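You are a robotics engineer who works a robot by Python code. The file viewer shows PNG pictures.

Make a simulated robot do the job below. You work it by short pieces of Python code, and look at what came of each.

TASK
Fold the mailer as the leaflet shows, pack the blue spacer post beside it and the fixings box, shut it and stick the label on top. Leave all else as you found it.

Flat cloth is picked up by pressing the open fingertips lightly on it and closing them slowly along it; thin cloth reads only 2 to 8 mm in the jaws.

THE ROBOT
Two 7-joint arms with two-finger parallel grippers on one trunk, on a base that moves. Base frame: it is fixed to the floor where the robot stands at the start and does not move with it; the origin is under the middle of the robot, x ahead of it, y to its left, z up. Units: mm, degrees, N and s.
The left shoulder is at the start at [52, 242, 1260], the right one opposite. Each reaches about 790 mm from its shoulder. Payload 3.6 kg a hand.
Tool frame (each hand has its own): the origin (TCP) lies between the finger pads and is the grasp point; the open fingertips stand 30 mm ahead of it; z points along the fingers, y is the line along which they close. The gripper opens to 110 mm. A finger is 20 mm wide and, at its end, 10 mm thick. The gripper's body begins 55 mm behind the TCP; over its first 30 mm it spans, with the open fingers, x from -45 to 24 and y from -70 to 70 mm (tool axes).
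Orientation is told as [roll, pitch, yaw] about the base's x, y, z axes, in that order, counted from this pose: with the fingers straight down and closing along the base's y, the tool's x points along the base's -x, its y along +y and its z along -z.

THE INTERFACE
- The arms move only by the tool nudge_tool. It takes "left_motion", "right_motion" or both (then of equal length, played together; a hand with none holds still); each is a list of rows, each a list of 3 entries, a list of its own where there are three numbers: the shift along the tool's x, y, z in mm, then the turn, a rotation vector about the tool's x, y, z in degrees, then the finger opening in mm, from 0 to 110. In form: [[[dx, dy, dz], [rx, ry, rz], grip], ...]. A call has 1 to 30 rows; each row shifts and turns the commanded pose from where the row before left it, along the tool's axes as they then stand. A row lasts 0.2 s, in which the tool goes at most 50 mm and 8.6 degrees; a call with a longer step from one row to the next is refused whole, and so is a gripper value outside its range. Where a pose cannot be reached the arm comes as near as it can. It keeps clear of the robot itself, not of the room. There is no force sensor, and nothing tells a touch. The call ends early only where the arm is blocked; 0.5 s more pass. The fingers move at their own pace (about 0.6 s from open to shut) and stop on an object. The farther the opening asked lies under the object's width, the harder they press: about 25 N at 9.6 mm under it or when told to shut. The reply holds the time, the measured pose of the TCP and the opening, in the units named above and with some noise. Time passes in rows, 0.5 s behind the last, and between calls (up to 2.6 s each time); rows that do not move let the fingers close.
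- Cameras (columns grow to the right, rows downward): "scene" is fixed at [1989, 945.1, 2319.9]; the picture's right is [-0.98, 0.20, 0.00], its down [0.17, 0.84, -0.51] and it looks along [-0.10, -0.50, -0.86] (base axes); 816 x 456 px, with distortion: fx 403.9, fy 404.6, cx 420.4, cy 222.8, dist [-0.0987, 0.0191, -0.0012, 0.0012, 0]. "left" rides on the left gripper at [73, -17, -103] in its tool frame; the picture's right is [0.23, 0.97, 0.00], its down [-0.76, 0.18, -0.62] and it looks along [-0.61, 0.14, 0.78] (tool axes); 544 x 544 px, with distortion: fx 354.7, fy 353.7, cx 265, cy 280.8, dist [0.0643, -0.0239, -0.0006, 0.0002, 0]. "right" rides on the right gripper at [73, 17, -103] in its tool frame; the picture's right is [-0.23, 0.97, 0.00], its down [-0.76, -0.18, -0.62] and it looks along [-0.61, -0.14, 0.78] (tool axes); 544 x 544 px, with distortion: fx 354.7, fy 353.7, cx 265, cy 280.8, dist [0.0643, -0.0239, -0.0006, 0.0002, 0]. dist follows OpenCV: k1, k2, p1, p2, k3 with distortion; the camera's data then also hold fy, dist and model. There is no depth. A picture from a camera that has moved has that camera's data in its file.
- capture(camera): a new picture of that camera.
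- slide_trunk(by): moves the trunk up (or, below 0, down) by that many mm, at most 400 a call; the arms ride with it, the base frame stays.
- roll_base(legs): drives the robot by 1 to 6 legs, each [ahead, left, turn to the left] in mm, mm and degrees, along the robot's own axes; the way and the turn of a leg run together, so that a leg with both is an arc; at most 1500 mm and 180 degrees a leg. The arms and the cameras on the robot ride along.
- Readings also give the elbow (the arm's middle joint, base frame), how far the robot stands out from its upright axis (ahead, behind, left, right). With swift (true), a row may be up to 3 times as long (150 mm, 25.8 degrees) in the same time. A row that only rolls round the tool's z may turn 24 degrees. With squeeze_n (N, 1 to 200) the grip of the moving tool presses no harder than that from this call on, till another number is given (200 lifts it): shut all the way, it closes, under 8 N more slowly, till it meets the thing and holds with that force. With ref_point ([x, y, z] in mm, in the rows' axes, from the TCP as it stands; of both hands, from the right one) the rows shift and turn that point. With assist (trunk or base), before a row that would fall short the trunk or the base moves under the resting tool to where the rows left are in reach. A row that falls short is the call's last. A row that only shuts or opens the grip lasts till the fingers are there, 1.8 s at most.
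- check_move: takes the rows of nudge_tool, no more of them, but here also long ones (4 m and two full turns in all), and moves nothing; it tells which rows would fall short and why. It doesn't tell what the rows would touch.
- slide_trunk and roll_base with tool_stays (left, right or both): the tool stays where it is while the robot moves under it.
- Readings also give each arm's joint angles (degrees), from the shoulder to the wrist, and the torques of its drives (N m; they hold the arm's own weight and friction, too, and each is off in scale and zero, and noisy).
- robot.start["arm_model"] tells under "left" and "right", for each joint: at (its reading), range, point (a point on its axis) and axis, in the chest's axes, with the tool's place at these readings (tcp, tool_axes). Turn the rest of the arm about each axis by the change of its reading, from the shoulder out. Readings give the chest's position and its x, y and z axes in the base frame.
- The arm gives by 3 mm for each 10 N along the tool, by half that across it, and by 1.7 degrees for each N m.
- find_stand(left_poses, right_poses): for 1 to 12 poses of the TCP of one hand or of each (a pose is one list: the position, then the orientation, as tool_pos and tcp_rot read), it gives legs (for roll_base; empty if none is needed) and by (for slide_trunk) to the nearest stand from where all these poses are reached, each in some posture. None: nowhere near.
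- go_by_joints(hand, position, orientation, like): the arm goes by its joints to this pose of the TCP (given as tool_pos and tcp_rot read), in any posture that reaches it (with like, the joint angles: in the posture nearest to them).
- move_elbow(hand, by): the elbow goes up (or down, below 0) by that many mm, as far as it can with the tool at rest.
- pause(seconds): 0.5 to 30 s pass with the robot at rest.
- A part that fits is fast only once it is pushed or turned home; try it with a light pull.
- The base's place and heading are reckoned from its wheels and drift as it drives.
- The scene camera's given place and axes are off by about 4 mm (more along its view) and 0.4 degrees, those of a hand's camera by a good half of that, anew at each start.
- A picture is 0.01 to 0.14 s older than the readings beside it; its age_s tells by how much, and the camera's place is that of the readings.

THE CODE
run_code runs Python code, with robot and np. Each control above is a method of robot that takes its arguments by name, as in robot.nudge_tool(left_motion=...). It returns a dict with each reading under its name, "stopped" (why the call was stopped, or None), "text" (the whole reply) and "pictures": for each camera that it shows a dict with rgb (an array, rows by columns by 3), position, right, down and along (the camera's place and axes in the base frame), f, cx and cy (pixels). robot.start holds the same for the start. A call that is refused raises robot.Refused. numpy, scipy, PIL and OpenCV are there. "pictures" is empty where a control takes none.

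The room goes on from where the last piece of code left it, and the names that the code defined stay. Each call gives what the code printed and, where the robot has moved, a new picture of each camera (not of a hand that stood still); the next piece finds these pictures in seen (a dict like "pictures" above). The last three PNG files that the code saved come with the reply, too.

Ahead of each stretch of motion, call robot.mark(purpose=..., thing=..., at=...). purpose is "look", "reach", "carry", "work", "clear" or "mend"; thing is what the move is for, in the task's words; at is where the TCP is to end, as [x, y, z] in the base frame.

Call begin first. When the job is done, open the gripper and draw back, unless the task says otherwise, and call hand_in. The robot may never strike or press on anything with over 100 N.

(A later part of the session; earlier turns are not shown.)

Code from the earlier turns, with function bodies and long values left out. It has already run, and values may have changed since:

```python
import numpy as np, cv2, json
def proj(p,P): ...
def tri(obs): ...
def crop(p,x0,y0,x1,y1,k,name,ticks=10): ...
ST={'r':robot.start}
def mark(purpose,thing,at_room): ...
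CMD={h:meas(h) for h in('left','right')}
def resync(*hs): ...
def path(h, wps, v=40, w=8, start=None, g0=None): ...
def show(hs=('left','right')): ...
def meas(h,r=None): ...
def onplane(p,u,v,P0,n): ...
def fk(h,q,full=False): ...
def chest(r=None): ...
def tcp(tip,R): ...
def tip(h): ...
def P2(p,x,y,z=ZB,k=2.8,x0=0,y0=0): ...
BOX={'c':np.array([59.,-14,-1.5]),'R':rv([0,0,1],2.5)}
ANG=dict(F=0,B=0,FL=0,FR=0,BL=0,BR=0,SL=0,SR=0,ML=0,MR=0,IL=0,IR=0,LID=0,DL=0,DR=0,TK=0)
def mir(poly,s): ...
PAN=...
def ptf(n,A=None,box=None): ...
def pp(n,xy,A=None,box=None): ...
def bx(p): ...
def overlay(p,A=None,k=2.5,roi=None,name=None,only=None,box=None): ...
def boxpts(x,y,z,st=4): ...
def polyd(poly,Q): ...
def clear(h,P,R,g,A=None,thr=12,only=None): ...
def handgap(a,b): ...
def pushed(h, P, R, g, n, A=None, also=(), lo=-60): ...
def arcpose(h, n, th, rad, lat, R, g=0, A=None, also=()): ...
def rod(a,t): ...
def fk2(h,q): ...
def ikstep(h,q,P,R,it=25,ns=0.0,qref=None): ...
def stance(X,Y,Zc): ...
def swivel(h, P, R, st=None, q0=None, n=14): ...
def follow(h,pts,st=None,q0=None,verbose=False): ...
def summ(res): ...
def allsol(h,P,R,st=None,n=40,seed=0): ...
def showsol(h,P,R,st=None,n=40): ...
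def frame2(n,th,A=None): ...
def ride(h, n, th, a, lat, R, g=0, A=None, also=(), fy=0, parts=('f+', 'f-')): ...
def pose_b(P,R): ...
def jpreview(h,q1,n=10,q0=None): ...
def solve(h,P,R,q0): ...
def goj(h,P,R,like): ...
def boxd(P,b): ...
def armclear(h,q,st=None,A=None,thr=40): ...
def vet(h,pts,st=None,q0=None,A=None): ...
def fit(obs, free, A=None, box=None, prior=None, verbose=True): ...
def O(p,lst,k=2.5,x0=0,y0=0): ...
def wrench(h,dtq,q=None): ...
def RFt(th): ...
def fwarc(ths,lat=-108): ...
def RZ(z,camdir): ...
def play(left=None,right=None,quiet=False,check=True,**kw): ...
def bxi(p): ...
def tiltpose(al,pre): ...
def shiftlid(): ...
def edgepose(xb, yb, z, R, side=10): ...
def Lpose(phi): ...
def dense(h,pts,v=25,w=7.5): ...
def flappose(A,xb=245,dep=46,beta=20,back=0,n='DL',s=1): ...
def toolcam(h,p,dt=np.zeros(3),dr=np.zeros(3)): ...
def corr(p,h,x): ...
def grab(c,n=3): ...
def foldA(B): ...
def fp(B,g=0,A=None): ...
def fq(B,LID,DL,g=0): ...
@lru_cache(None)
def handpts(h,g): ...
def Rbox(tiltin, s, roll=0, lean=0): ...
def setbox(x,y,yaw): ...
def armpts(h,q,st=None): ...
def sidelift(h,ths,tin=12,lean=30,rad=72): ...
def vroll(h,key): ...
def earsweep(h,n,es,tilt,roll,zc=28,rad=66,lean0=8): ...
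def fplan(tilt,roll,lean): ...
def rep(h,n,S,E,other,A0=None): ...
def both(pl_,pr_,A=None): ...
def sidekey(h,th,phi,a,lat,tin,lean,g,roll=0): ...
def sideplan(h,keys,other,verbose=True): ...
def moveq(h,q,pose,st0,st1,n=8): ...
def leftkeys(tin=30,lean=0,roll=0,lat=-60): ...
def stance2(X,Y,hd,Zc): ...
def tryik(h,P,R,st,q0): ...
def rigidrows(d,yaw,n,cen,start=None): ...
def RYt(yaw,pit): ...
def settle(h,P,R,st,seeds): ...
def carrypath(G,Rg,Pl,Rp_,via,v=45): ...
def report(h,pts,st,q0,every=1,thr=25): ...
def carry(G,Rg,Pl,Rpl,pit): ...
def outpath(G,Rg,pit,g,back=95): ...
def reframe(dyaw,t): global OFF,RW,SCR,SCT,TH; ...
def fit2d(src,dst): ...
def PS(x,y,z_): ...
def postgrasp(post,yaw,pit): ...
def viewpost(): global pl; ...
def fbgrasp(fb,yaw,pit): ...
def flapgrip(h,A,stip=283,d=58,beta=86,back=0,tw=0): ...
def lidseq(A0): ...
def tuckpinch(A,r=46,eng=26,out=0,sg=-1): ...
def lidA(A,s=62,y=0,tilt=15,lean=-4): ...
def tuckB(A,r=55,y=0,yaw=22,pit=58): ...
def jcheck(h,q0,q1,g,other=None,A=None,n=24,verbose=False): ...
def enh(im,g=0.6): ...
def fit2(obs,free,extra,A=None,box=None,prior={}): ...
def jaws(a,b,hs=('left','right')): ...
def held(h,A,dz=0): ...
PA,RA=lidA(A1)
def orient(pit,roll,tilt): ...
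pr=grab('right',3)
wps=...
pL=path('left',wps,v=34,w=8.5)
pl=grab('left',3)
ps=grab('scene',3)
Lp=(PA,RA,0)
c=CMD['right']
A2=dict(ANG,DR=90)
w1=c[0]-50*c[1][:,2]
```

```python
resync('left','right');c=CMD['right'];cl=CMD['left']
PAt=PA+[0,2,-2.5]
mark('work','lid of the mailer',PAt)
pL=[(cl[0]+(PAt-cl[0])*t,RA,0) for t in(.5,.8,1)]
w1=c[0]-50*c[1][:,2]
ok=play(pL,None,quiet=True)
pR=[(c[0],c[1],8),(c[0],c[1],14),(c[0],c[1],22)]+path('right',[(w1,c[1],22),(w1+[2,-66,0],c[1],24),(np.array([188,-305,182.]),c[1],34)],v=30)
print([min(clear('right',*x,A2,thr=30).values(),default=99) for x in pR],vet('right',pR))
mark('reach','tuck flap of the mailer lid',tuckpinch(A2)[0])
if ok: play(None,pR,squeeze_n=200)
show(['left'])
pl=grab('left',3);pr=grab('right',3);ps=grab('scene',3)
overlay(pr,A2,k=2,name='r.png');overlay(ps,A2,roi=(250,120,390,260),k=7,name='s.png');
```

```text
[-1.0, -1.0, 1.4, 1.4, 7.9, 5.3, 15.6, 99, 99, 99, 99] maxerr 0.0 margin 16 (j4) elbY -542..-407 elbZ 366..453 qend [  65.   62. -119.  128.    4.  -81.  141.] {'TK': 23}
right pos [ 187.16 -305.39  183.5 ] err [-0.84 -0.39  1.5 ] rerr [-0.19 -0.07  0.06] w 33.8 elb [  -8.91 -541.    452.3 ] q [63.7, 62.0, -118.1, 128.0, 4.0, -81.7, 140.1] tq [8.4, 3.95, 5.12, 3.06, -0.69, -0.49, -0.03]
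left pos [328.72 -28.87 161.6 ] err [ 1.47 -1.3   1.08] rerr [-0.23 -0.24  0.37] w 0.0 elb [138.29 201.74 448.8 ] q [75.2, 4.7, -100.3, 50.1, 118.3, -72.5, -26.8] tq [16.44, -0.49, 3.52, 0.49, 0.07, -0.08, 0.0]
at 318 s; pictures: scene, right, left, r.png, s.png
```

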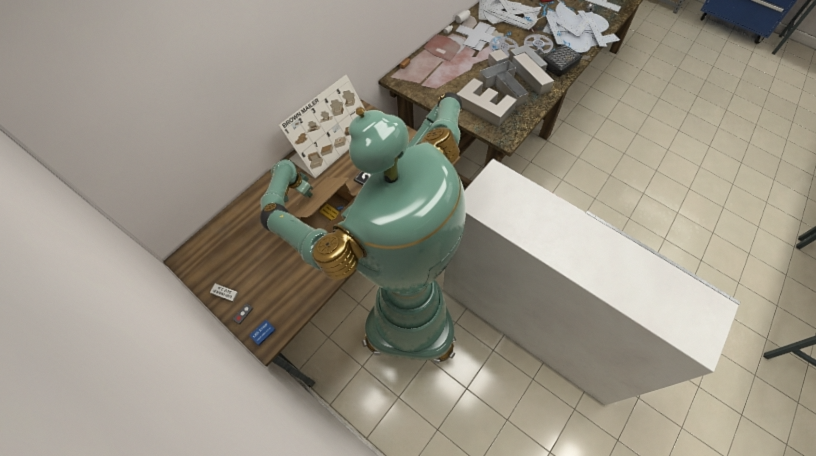

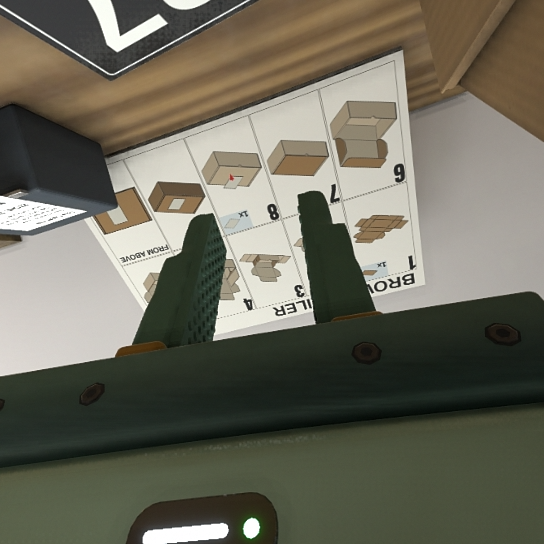

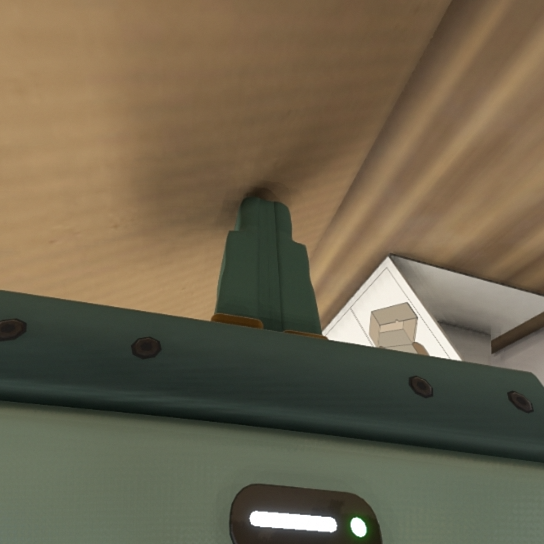

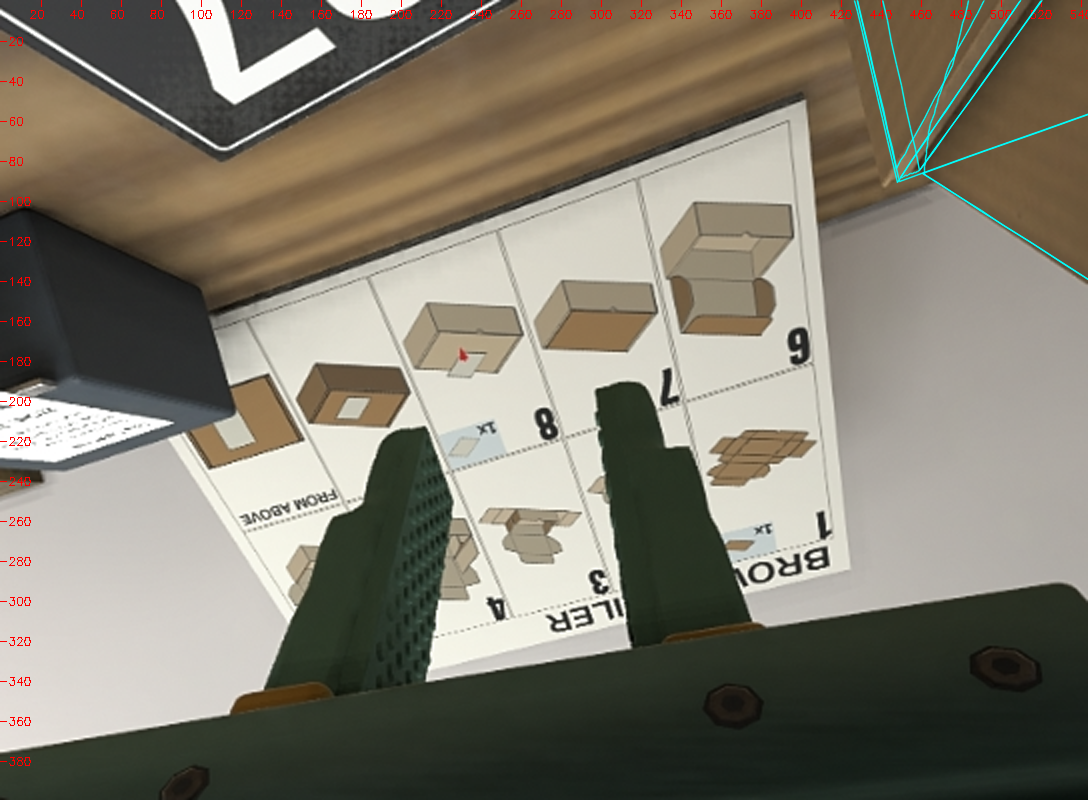

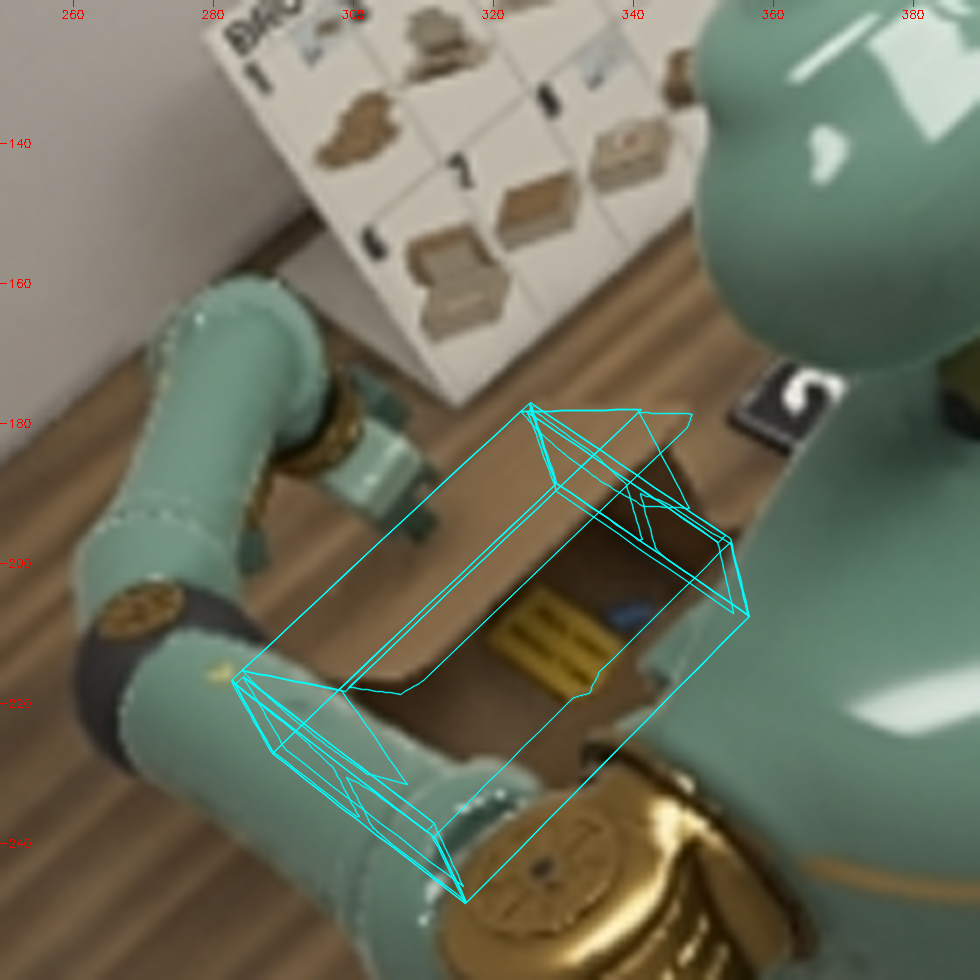

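```python
ANG.update(DR=90);prD1=pr
qs=np.array(ST['r']['right_joint angles']);Lp=(*meas('left'),0)
best=None
for out in(95,110):
    P,R=tuckpinch(ANG,out=out)
    for like in([45,55,-80,76,-30,84,-22],[52,55,-90,76,-24,84,-27]):
        q1,e,el=solve('right',P,R,like);j=jcheck('right',qs,q1,34,Lp,ANG,n=24);print('    ',out,P.round(),q1.round(),round(e,1),el.round(),j)
```

```text
95 [ 202. -256.  226.] [ 45.  55. -80.  76. -30.  83. -22.] 0.1 [ -14. -520.  400.] ({'other': 155, 'DR': 24.8, 'FR': 42.3, 'SR': 37.2, 'MR': 37.2, 'F': 42.6, 'IR': 42.0, 'LID': 30.4, 'TK': 34.2}, 'len', 203, 'dev', 88, 'sink', 45)
     95 [ 202. -256.  226.] [ 51.  55. -90.  76. -23.  82. -26.] 0.2 [  -3. -521.  414.] ({'other': 164, 'FR': 40.6, 'SR': 36.7, 'MR': 36.7, 'DR': 33.0, 'F': 39.1, 'IR': 41.9, 'LID': 36.6, 'TK': 39.6}, 'len', 206, 'dev', 89, 'sink', 54)
     110 [ 203. -271.  226.] [ 45.  56. -80.  74. -31.  86. -23.] 0.0 [ -16. -523.  403.] ({'other': 164, 'SR': 41.0, 'MR': 41.0, 'DR': 30.9, 'F': 46.3, 'FR': 45.6, 'IR': 46.3, 'LID': 40.5, 'TK': 45.2}, 'len', 203, 'dev', 91, 'sink', 47)
     110 [ 203. -271.  226.] [ 51.  56. -91.  74. -25.  86. -28.] 0.0 [  -5. -524.  416.] ({'other': 173, 'SR': 40.8, 'MR': 40.8, 'DR': 39.6, 'F': 43.5, 'FR': 44.8, 'IR': 46.1, 'LID': 47.1, 'TK': 50.2}, 'len', 205, 'dev', 90, 'sink', 56)
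at 318 s; pictures: none, as the robot has not moved
```

```python
P,R=tuckpinch(ANG,out=105);q1,e,el=solve('right',P,R,[46,56,-82,74,-30,85,-24])
goj('right',P,R,q1)
pr=grab('right',3);overlay(pr,k=2,name='r.png');
```

```text
left pos [328.78 -28.79 161.5 ] err [ 1.53 -1.23  0.98] rerr [-0.13 -0.24  0.37] w 0.0 elb [136.88 201.6  447.9 ] q [75.1, 4.7, -100.3, 50.0, 118.3, -72.6, -26.8] tq [16.1, -0.81, 3.8, 0.17, 0.08, 0.09, -0.05]
right pos [ 203.48 -265.45  225.1 ] err [ 0.88  0.3  -0.73] rerr [-0.    0.1   0.18] w 33.8 elb [ -18.15 -522.55  402.1 ] q [44.7, 55.5, -79.9, 74.4, -30.9, 85.3, -23.0] tq [11.66, 6.85, 5.85, 1.12, 0.6, 0.94, 0.04]
at 322 s; pictures: scene, right, r.png
```

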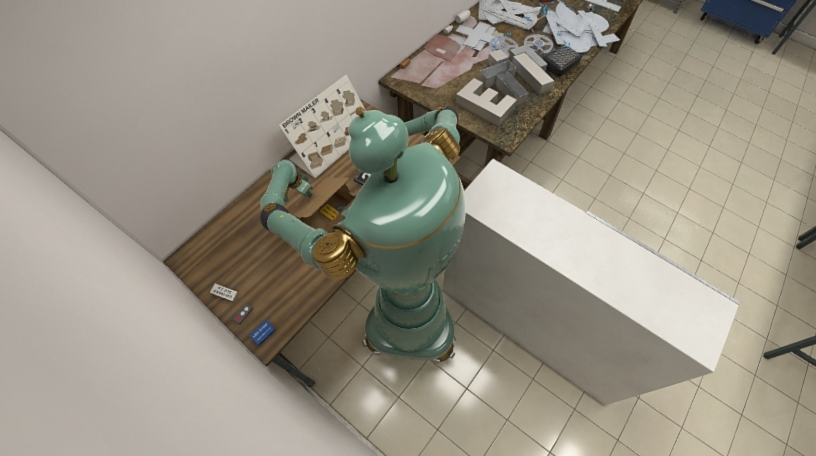

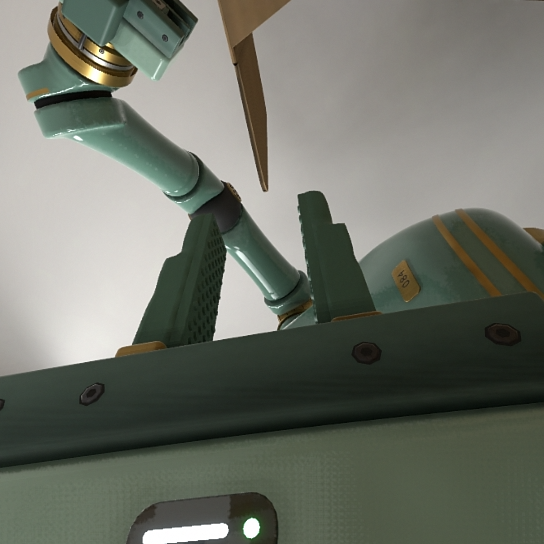

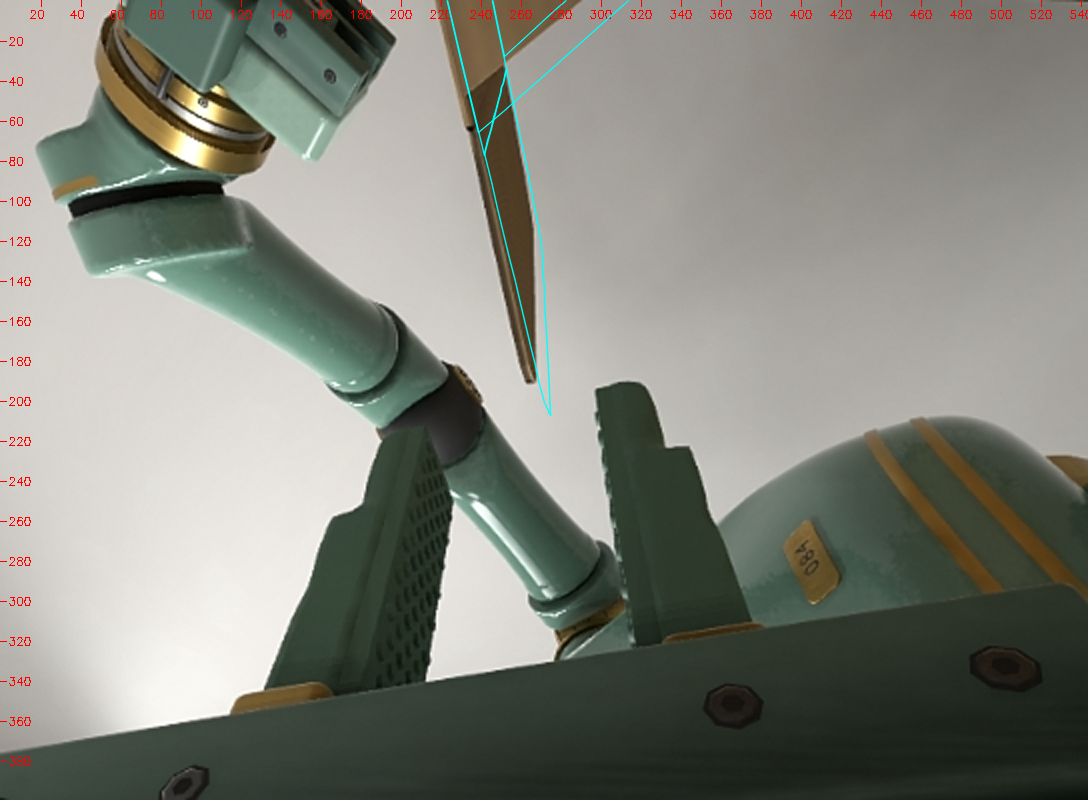

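```python
prT1=pr
crop(pr,200,0,330,210,5,'r.png',10);
Rn,T=ptf('TK')
def onY(p,uv,yb): 
    return onplane(p,*uv,bx([0,yb,0]),BOX['R'][:,1])
for uv,yb in(((234.5,63),-122),((234.5,63),-119),((264.5,191),-108),((264.5,191),-118),((266,112),108),((251.5,32),119)):
    Q=onY(pr,uv,yb);print(uv,yb,Q.round(1),(Rn.T@(Q-T)).round(1))
```

```text
(234.5, 63) -122 [ 243.  -160.3  193.7] [ 340.5 -122.    -1.7]
(234.5, 63) -119 [ 242.9 -157.3  194.2] [ 340.8 -119.    -2. ]
(264.5, 191) -108 [ 187.  -146.9  242.6] [ 414.7 -108.    -3.8]
(264.5, 191) -118 [ 189.8 -156.9  239. ] [ 410.3 -118.    -2.8]
(266, 112) 108 [181.   69.  243.7] [418.1 108.   -2.4]
(251.5, 32) 119 [235.9  80.6 196. ] [345.3 119.   -0.7]
at 322 s; pictures: r.png
```

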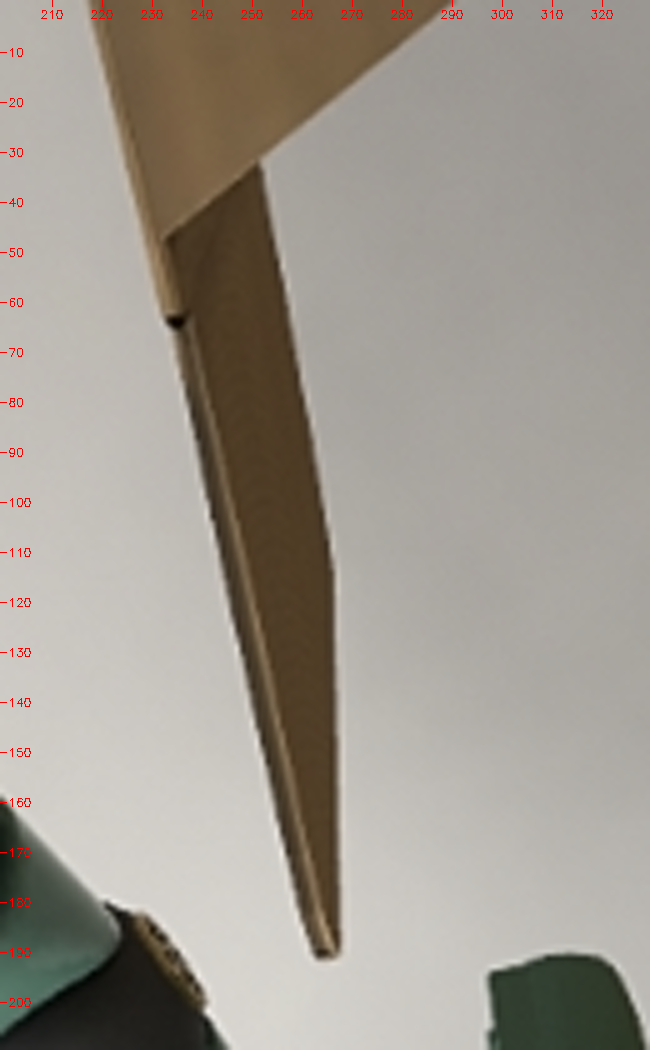

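```python
for uv in((233,47),(260,25),(290,0)):
    Q=onY(pr,uv,-123);print(uv,(Rn.T@(Q-T)).round(1))
resync('right')
P,R=tuckpinch(ANG,r=48,eng=26);P=P-2.3*Rn[:,2]
pR=path('right',[(P,R,30)],v=28)
print(vet('right',pR))
play(None,pR)
pr=grab('right',3);overlay(pr,k=2,name='r.png');crop(pr,170,0,400,345,3,'r2.png',10);
```

```text
(233, 47) [ 334.1 -123.    -0.5]
(260, 25) [ 328.9 -123.    14.1]
(290, 0) [ 323.4 -123.    29.2]
maxerr 0.0 margin 60 (j4) elbY -517..-495 elbZ 380..397 qend [ 45.  48. -80.  84. -26.  64. -14.] {}
right pos [ 199.92 -164.02  230.4 ] err [-1.42 -3.26  1.52] rerr [ 0.15  0.1  -0.25] w 29.8 elb [   0.58 -496.15  381.2 ] q [43.6, 49.1, -78.6, 85.1, -26.4, 64.3, -13.3] tq [10.37, 4.97, 6.5, 3.25, 0.7, 0.64, -0.02]
at 323 s; pictures: scene, right, r.png, r2.png
```

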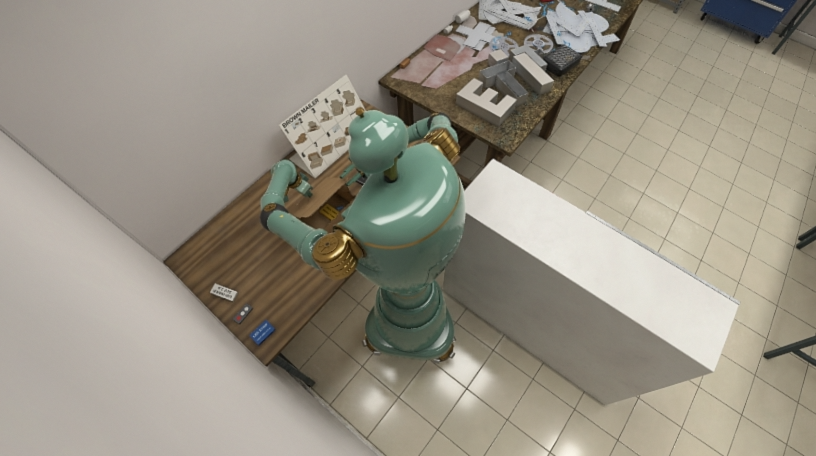

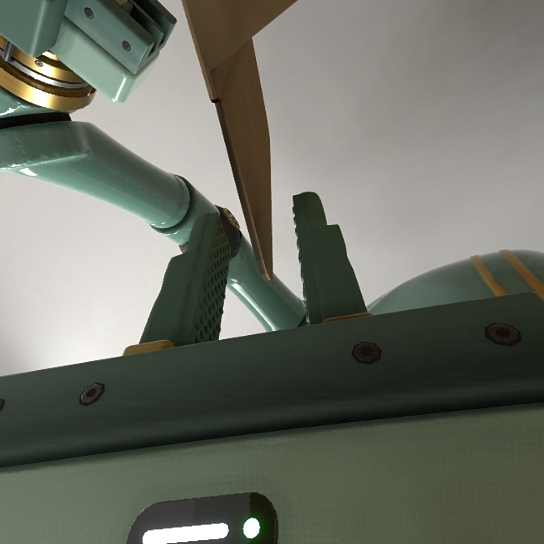

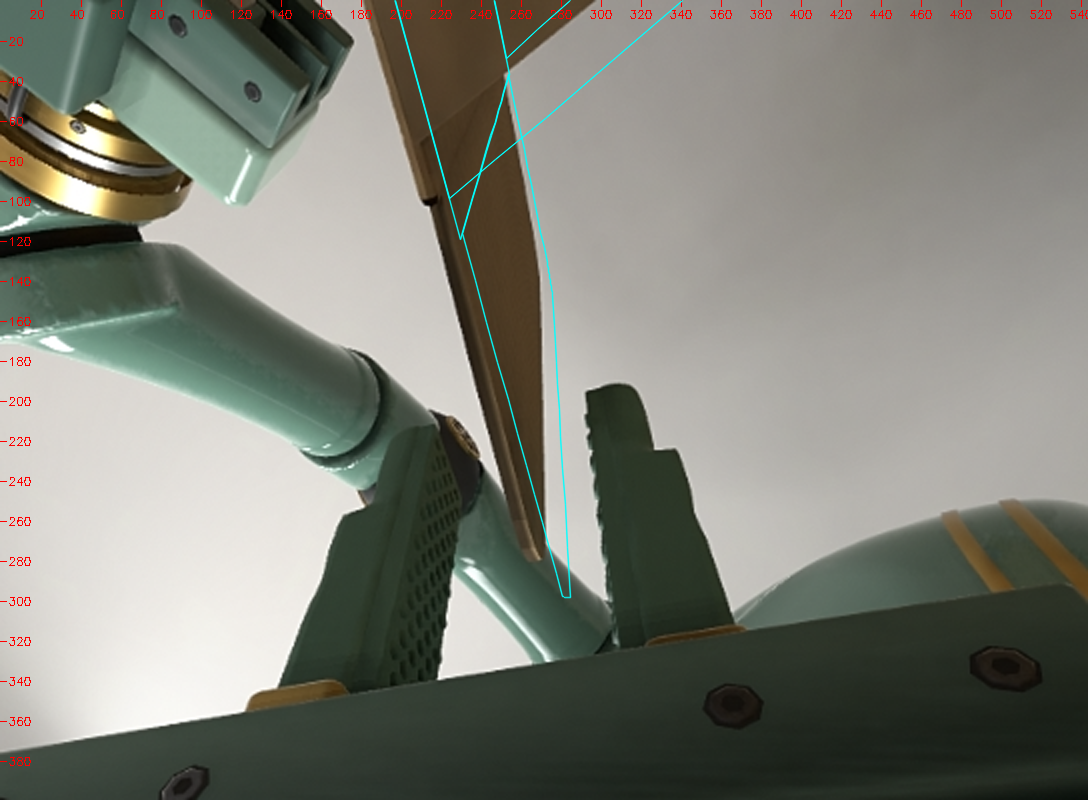

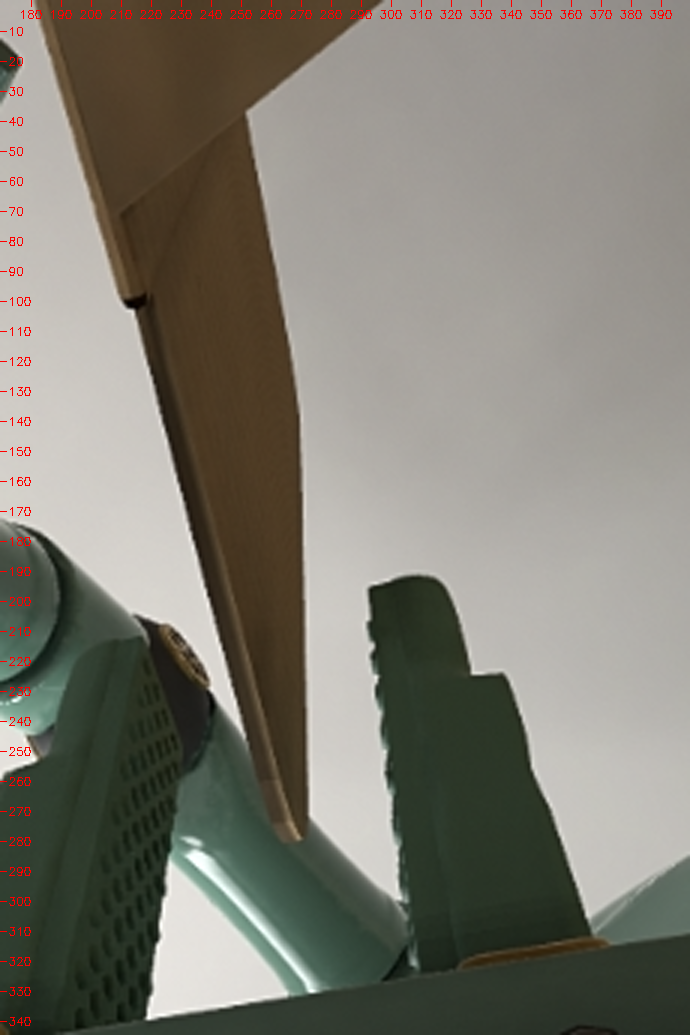

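```python
prT2=pr
for nm,a,b in(('lid corner',(234.5,63),(214,99.5)),('flap start',(233,47),(210,71)),('tuck tip',(264.5,190.5),(266.5,279)),('tuck knee',(260,176),(256,250))):
    Q,e=tri([(prT1,*a),(prT2,*b)]);print(nm,Q.round(1),e,(Rn.T@(Q-T)).round(1))
for uv,yb in(((214,99.5),-122),((210,71),-122),((297,0),-122),((266.5,279),-108),((269.5,138),108),((252,37),119)):
    Q=onY(pr,uv,yb);print(uv,yb,Q.round(1),(Rn.T@(Q-T)).round(1))
P,R=meas('right');print('tcp',Rn.T@(P-T))
print('hinge by left cam',P2(pl,452,0,88.5,1),P2(pl,311,250,88.5,1))
print(proj(prD1,pp('LID',(176,-122))),proj(prD1,pp('SR',(87,-220))))
crop(prD1,400,20,544,160,6,'r.png',10);
```

```text
lid corner [ 243.4 -175.   191.6] [0.2, 0.2] [ 339.  -136.7   -0.2]
flap start [ 247.1 -177.6  186.8] [0.3, 0.3] [ 333.1 -139.4    1.2]
tuck tip [ 187.7 -147.1  242.6] [0.7, 0.7] [ 414.1 -108.1   -4.3]
tuck knee [ 192.3 -129.   242.9] [1.5, 1.5] [410.6 -90.2  -7.6]
(214, 99.5) -122 [ 242.8 -160.3  195.2] [ 341.6 -122.    -2.6]
(210, 71) -122 [ 247.  -160.2  190.3] [ 335.3 -122.    -1.6]
(297, 0) -122 [ 238.5 -160.3  166.7] [ 326.8 -122.    22.1]
(266.5, 279) -108 [ 188.2 -146.9  243.1] [ 414.1 -108.    -5. ]
(269.5, 138) 108 [179.7  69.  246.5] [420.9 108.   -3.8]
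(252, 37) 119 [235.2  80.6 197.6] [346.9 119.   -1.4]
tcp [ 397.1  -125.24   -2.55]
hinge by left cam [367.91  37.5   88.5 ] [365.99 -93.44  88.5 ]
[[460.71  85.9 ]] [[447.79  90.51]]
at 323 s; pictures: r.png
```

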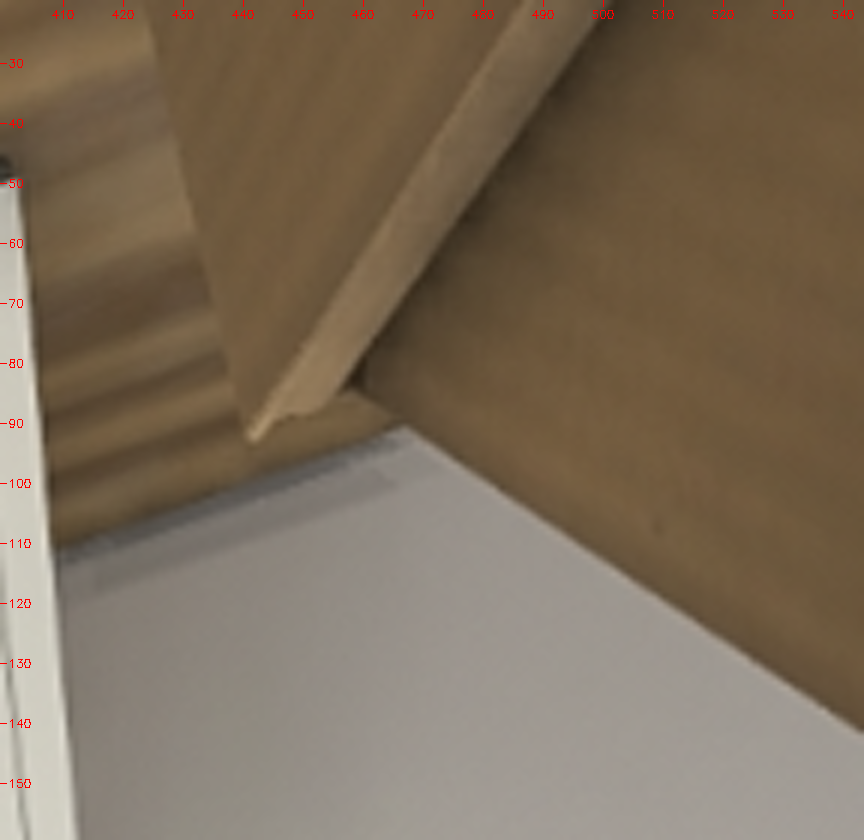

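```python
SC=343.0
PAN['LID']=('B',(176,0),(0,-1,0),[(176,-122),(SC,-122),(SC,122),(176,122)])
PAN['TK']=('LID',(SC,0),(0,-1,0),[(SC,-119),(SC+66,-117),(SC+73.5,-107),(SC+73.5,107),(SC+66,117),(SC,119)])
dfl=[(177,122),(180,137),(192,156),(216,178),(248,196.5),(310,196.5),(SC-6.3,122)]
PAN['DL']=PAN['DL'][:3]+(dfl,);PAN['DR']=PAN['DR'][:3]+([(x,-y) for x,y in dfl],)
ANG.update(LID=49.7,TK=-1.6,DL=88,DR=88)
def tuckpinch(A,r=45,eng=9,out=0,sg=-1):
    Rn,T=ptf('TK',A);z=Rn@[0,1,0];x=sg*Rn[:,0];R=np.stack([x,np.cross(z,x),z],1)
    return T+Rn@[SC+r,-118+eng-out,0]-30*z,R
resync('right')
P,R=tuckpinch(ANG,r=43.5,eng=9.5);print(P,CMD['right'][0])
pR=path('right',[(P,R,14)],v=10)
play(None,pR)
pr=grab('right',3);overlay(pr,k=3,roi=(150,0,420,345),name='r.png');crop(pr,200,160,340,330,6,'r2.png',10);
```

```text
[ 209.31 -177.17  224.86] [ 199.92 -164.02  230.4 ]
right pos [ 208.99 -176.01  224.2 ] err [-0.32  1.15 -0.66] rerr [-0.22 -0.4   0.28] w 13.9 elb [   2.   -494.73  380.1 ] q [44.8, 48.2, -79.4, 80.5, -27.7, 68.9, -12.8] tq [10.72, 4.59, 6.09, 2.73, 0.69, 0.64, 0.07]
at 324 s; pictures: scene, right, r.png, r2.png
```

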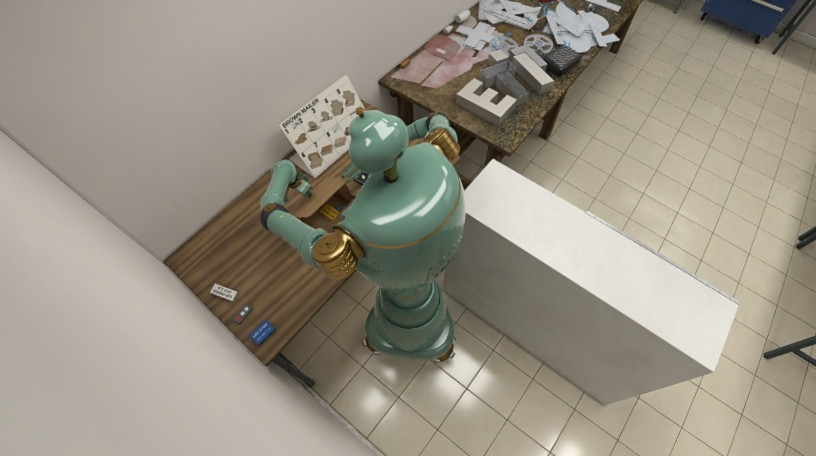

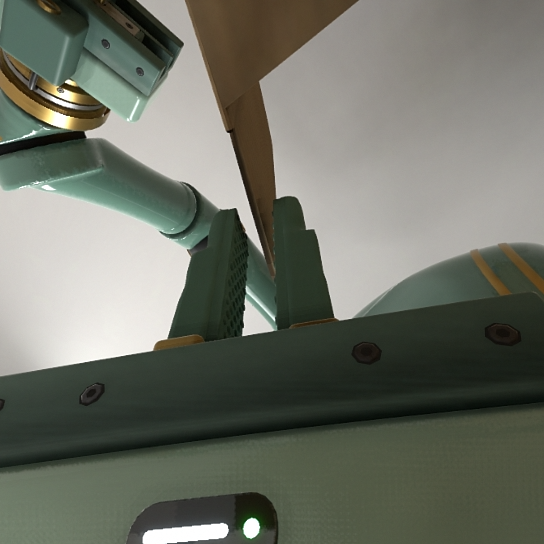

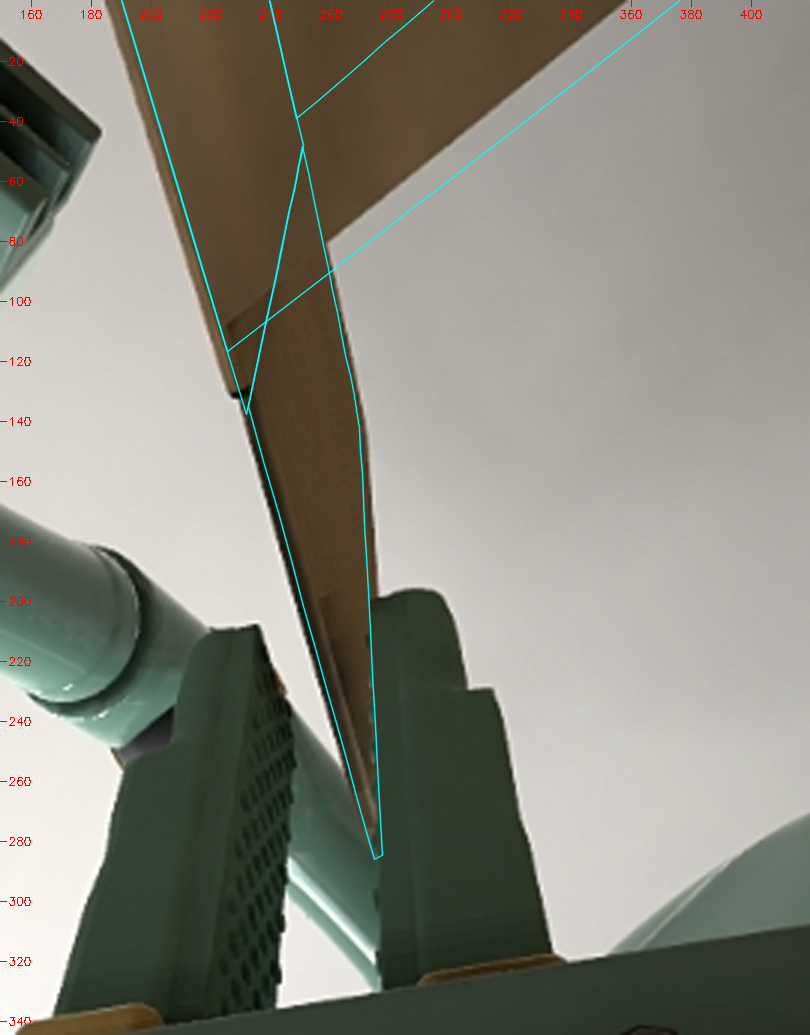

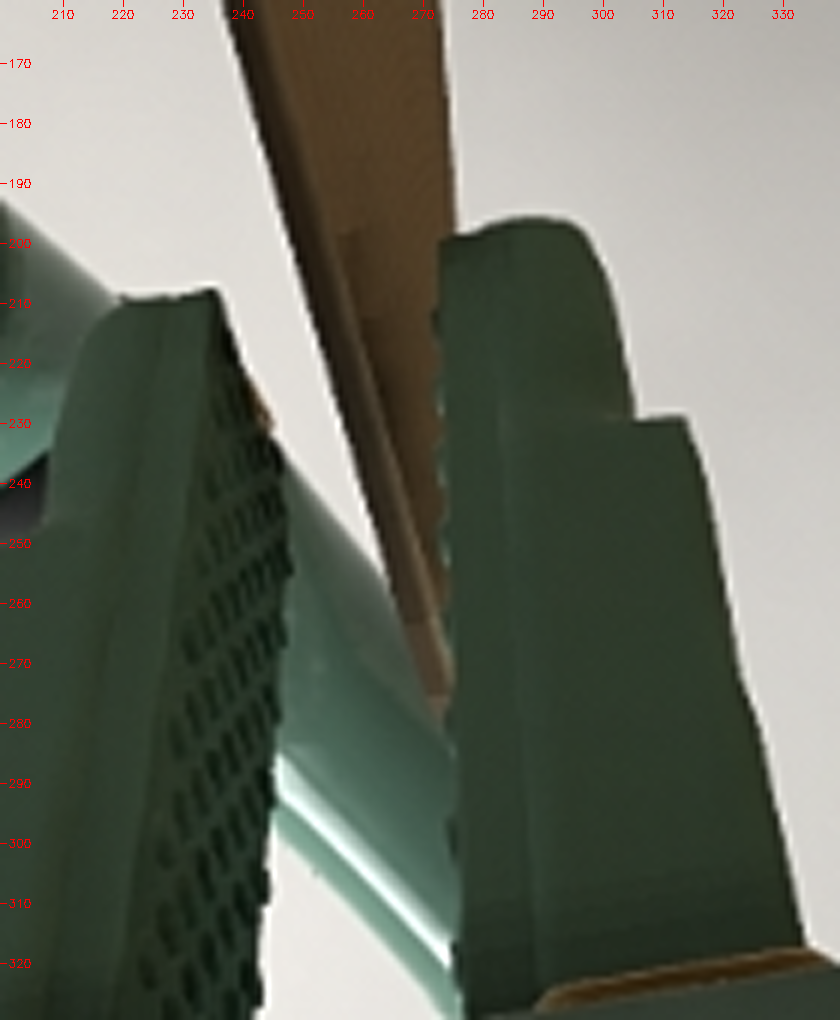

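```python
prT3=pr;Rn,T=ptf('TK');P,R=meas('right')
for nm,a,b in(('lid corner',(214,99.5),(229,130.5)),('flap start',(210,71),(226,108.5))):
    Q,e=tri([(prT2,*a),(prT3,*b)]);print(nm,Q.round(1),e,(Rn.T@(Q-T)).round(1),'tool',(R.T@(Q-P)).round(1))
Q,e=tri([(prT1,234.5,63),(prT2,214,99.5),(prT3,229,130.5)]);print(Q,e,(Rn.T@(Q-T)).round(1))
for yb in(-118,-122,-126):
    Q=onY(pr,(229,130.5),yb);print(yb,(Rn.T@(Q-T)).round(1),(R.T@(Q-P)).round(1))
print('tcp',Rn.T@(P-T))
for uv in((273,199),(236,208),(305,230),(209,247)): 
    Q=onplane(pr,*uv,P+10*R[:,0],R[:,0]);print(uv,(R.T@(Q-P)).round(1))
```

```text
lid corner [ 242.4 -150.7  197.3] [0.2, 0.2] [ 343.3 -112.4   -1.8] tool [43.1 -2.3 24.8]
flap start [ 246.9 -154.1  191.4] [0.2, 0.2] [ 335.9 -115.8   -0.4] tool [50.4 -0.8 21.5]
[ 243.25 -164.87  193.45] [0.4, 0.7, 0.5] [ 340.2 -126.6    0.6]
-118 [ 341.8 -118.    -0.8] [44.5 -1.3 19.3]
-122 [ 340.8 -122.    -0.2] [45.5 -0.7 15.3]
-126 [ 339.8 -126.     0.4] [46.5 -0.  11.3]
tcp [ 386.29 -137.34    0.7 ]
(273, 199) [10.  6. 37.]
(236, 208) [ 10.  -10.   36.1]
(305, 230) [10.  16.9  7. ]
(209, 247) [ 10.  -18.5   8.6]
at 324 s; pictures: none, as the robot has not moved
```

```python
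resync('right');c=CMD['right']
mark('work','tuck flap of the mailer lid',tuckpinch(dict(ANG,TK=100))[0])
play(None,[(c[0],c[1],7),(c[0],c[1],0)],squeeze_n=40)
resync('right');P,R=meas('right');Rn,T=ptf('TK');RELT=(Rn.T@(P-T),Rn.T@R);print(RELT[0])
def heldT(A): 
    Rn,T=ptf('TK',A);return T+Rn@RELT[0],Rn@RELT[1]
S3=[dict(ANG,TK=t) for t in np.linspace(ANG['TK'],98,18)[1:]]
pR=[(*heldT(A),0) for A in S3]
print(vet('right',pR),handgap((*meas('left'),0),pR[-1]))
if ST['r']['right_width']>1.2 and play(None,pR[:8]): ANG.update(S3[7])
pr=grab('right',3);ps=grab('scene',3);overlay(pr,k=2,name='r.png');overlay(ps,roi=(250,120,390,260),k=7,name='s.png');
```

```text
right pos [ 208.74 -175.68  224.1 ] err [-0.25  0.33 -0.1 ] rerr [-0.   0.1 -0.2] w 1.8 elb [   1.9  -492.46  377.1 ] q [44.6, 48.3, -79.3, 80.6, -27.5, 68.6, -12.8] tq [11.54, 5.37, 5.96, 2.1, 0.64, 0.29, 0.01]
[ 386.4  -137.01    0.94]
maxerr 0.0 margin 57 (j7) elbY -494..-441 elbZ 323..377 qend [  34.   35.  -62.   61.  -48.   83. -115.] {} 132
right pos [ 199.47 -175.37  191.4 ] err [0.95 0.43 0.28] rerr [-0.19  0.57  0.05] w 2.4 elb [ -12.01 -478.98  350.  ] q [35.6, 44.6, -69.2, 76.2, -37.2, 72.0, -58.4] tq [13.69, 5.06, 6.93, 3.63, 1.14, 0.5, -0.32]
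at 327 s; pictures: scene, right, r.png, s.png
```

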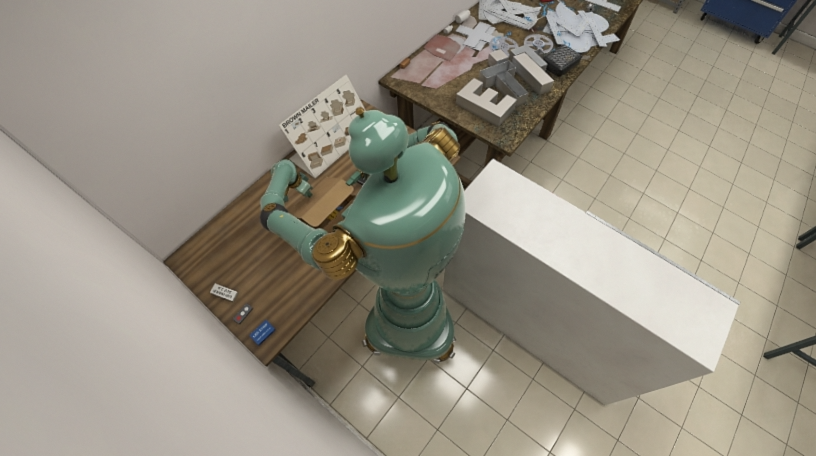

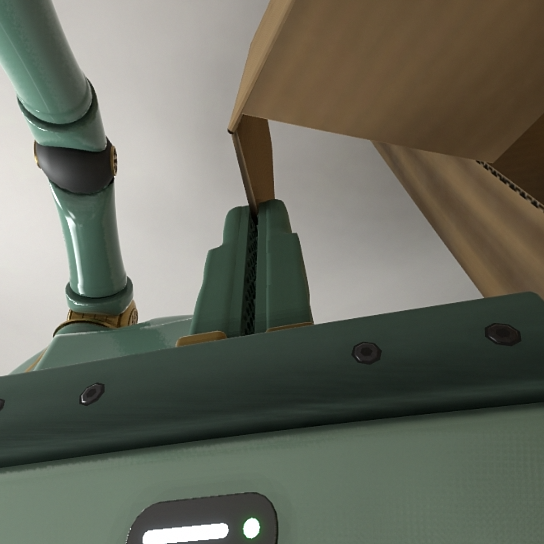

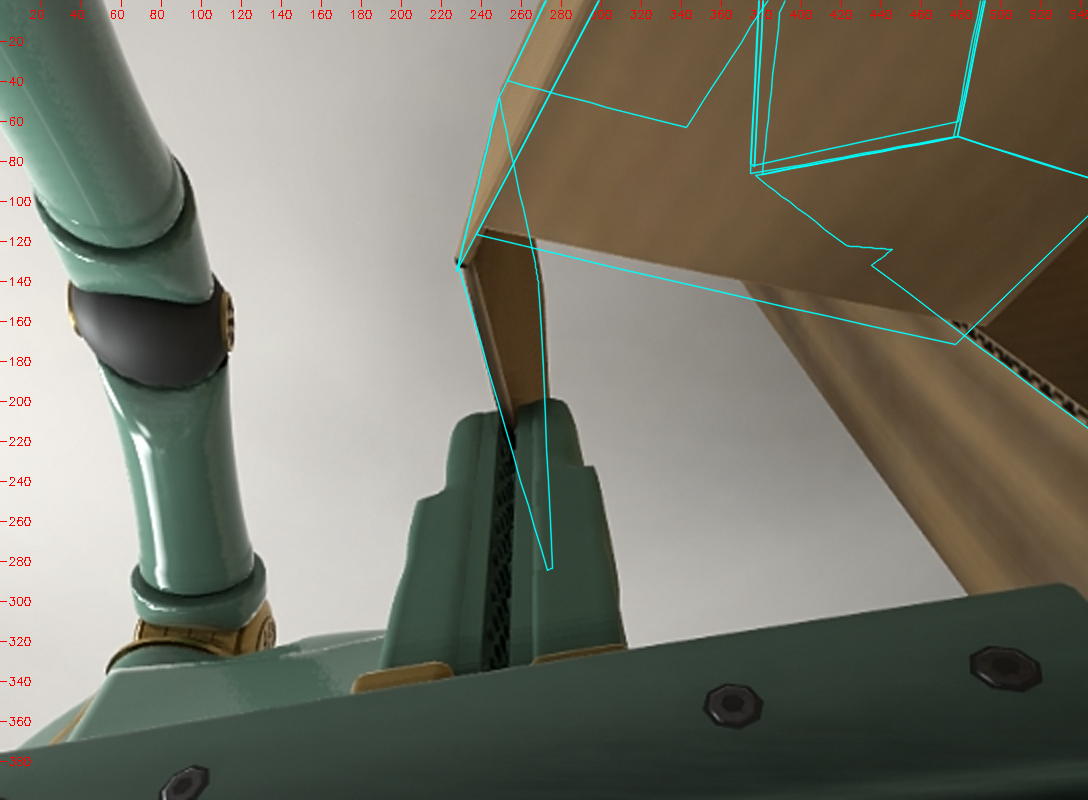

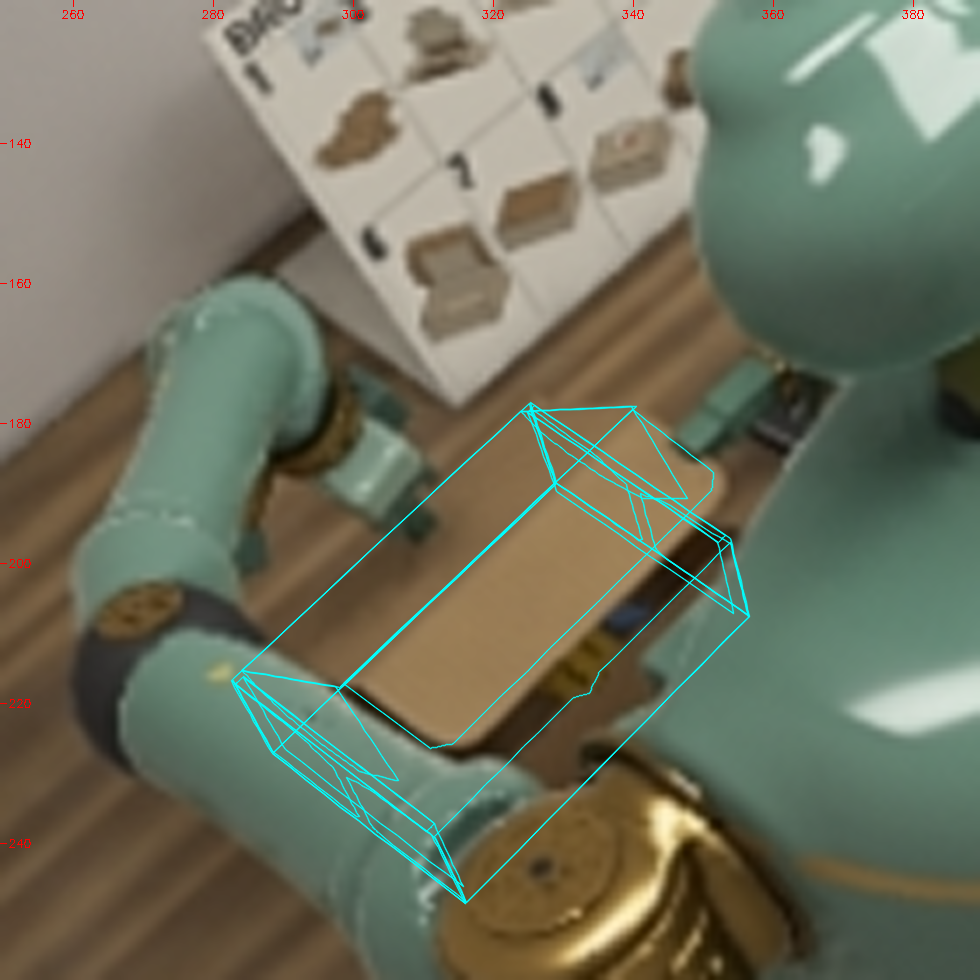

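```python
if play(None,pR[8:]): ANG.update(S3[-1])
pr=grab('right',3);ps=grab('scene',3);overlay(pr,k=2,name='r.png');overlay(ps,roi=(250,120,390,260),k=7,name='s.png');crop(pr,190,80,400,345,4,'r2.png',10);
```

```text
right pos [ 220.02 -173.38  158.8 ] err [0.74 2.19 0.17] rerr [0.04 0.3  0.12] w 1.7 elb [  -3.11 -438.03  321.3 ] q [33.9, 35.5, -62.6, 60.6, -47.4, 82.9, -115.3] tq [13.18, 2.18, 6.13, 3.49, 1.17, 0.44, -0.16]
at 329 s; pictures: scene, right, r.png, s.png, r2.png
```

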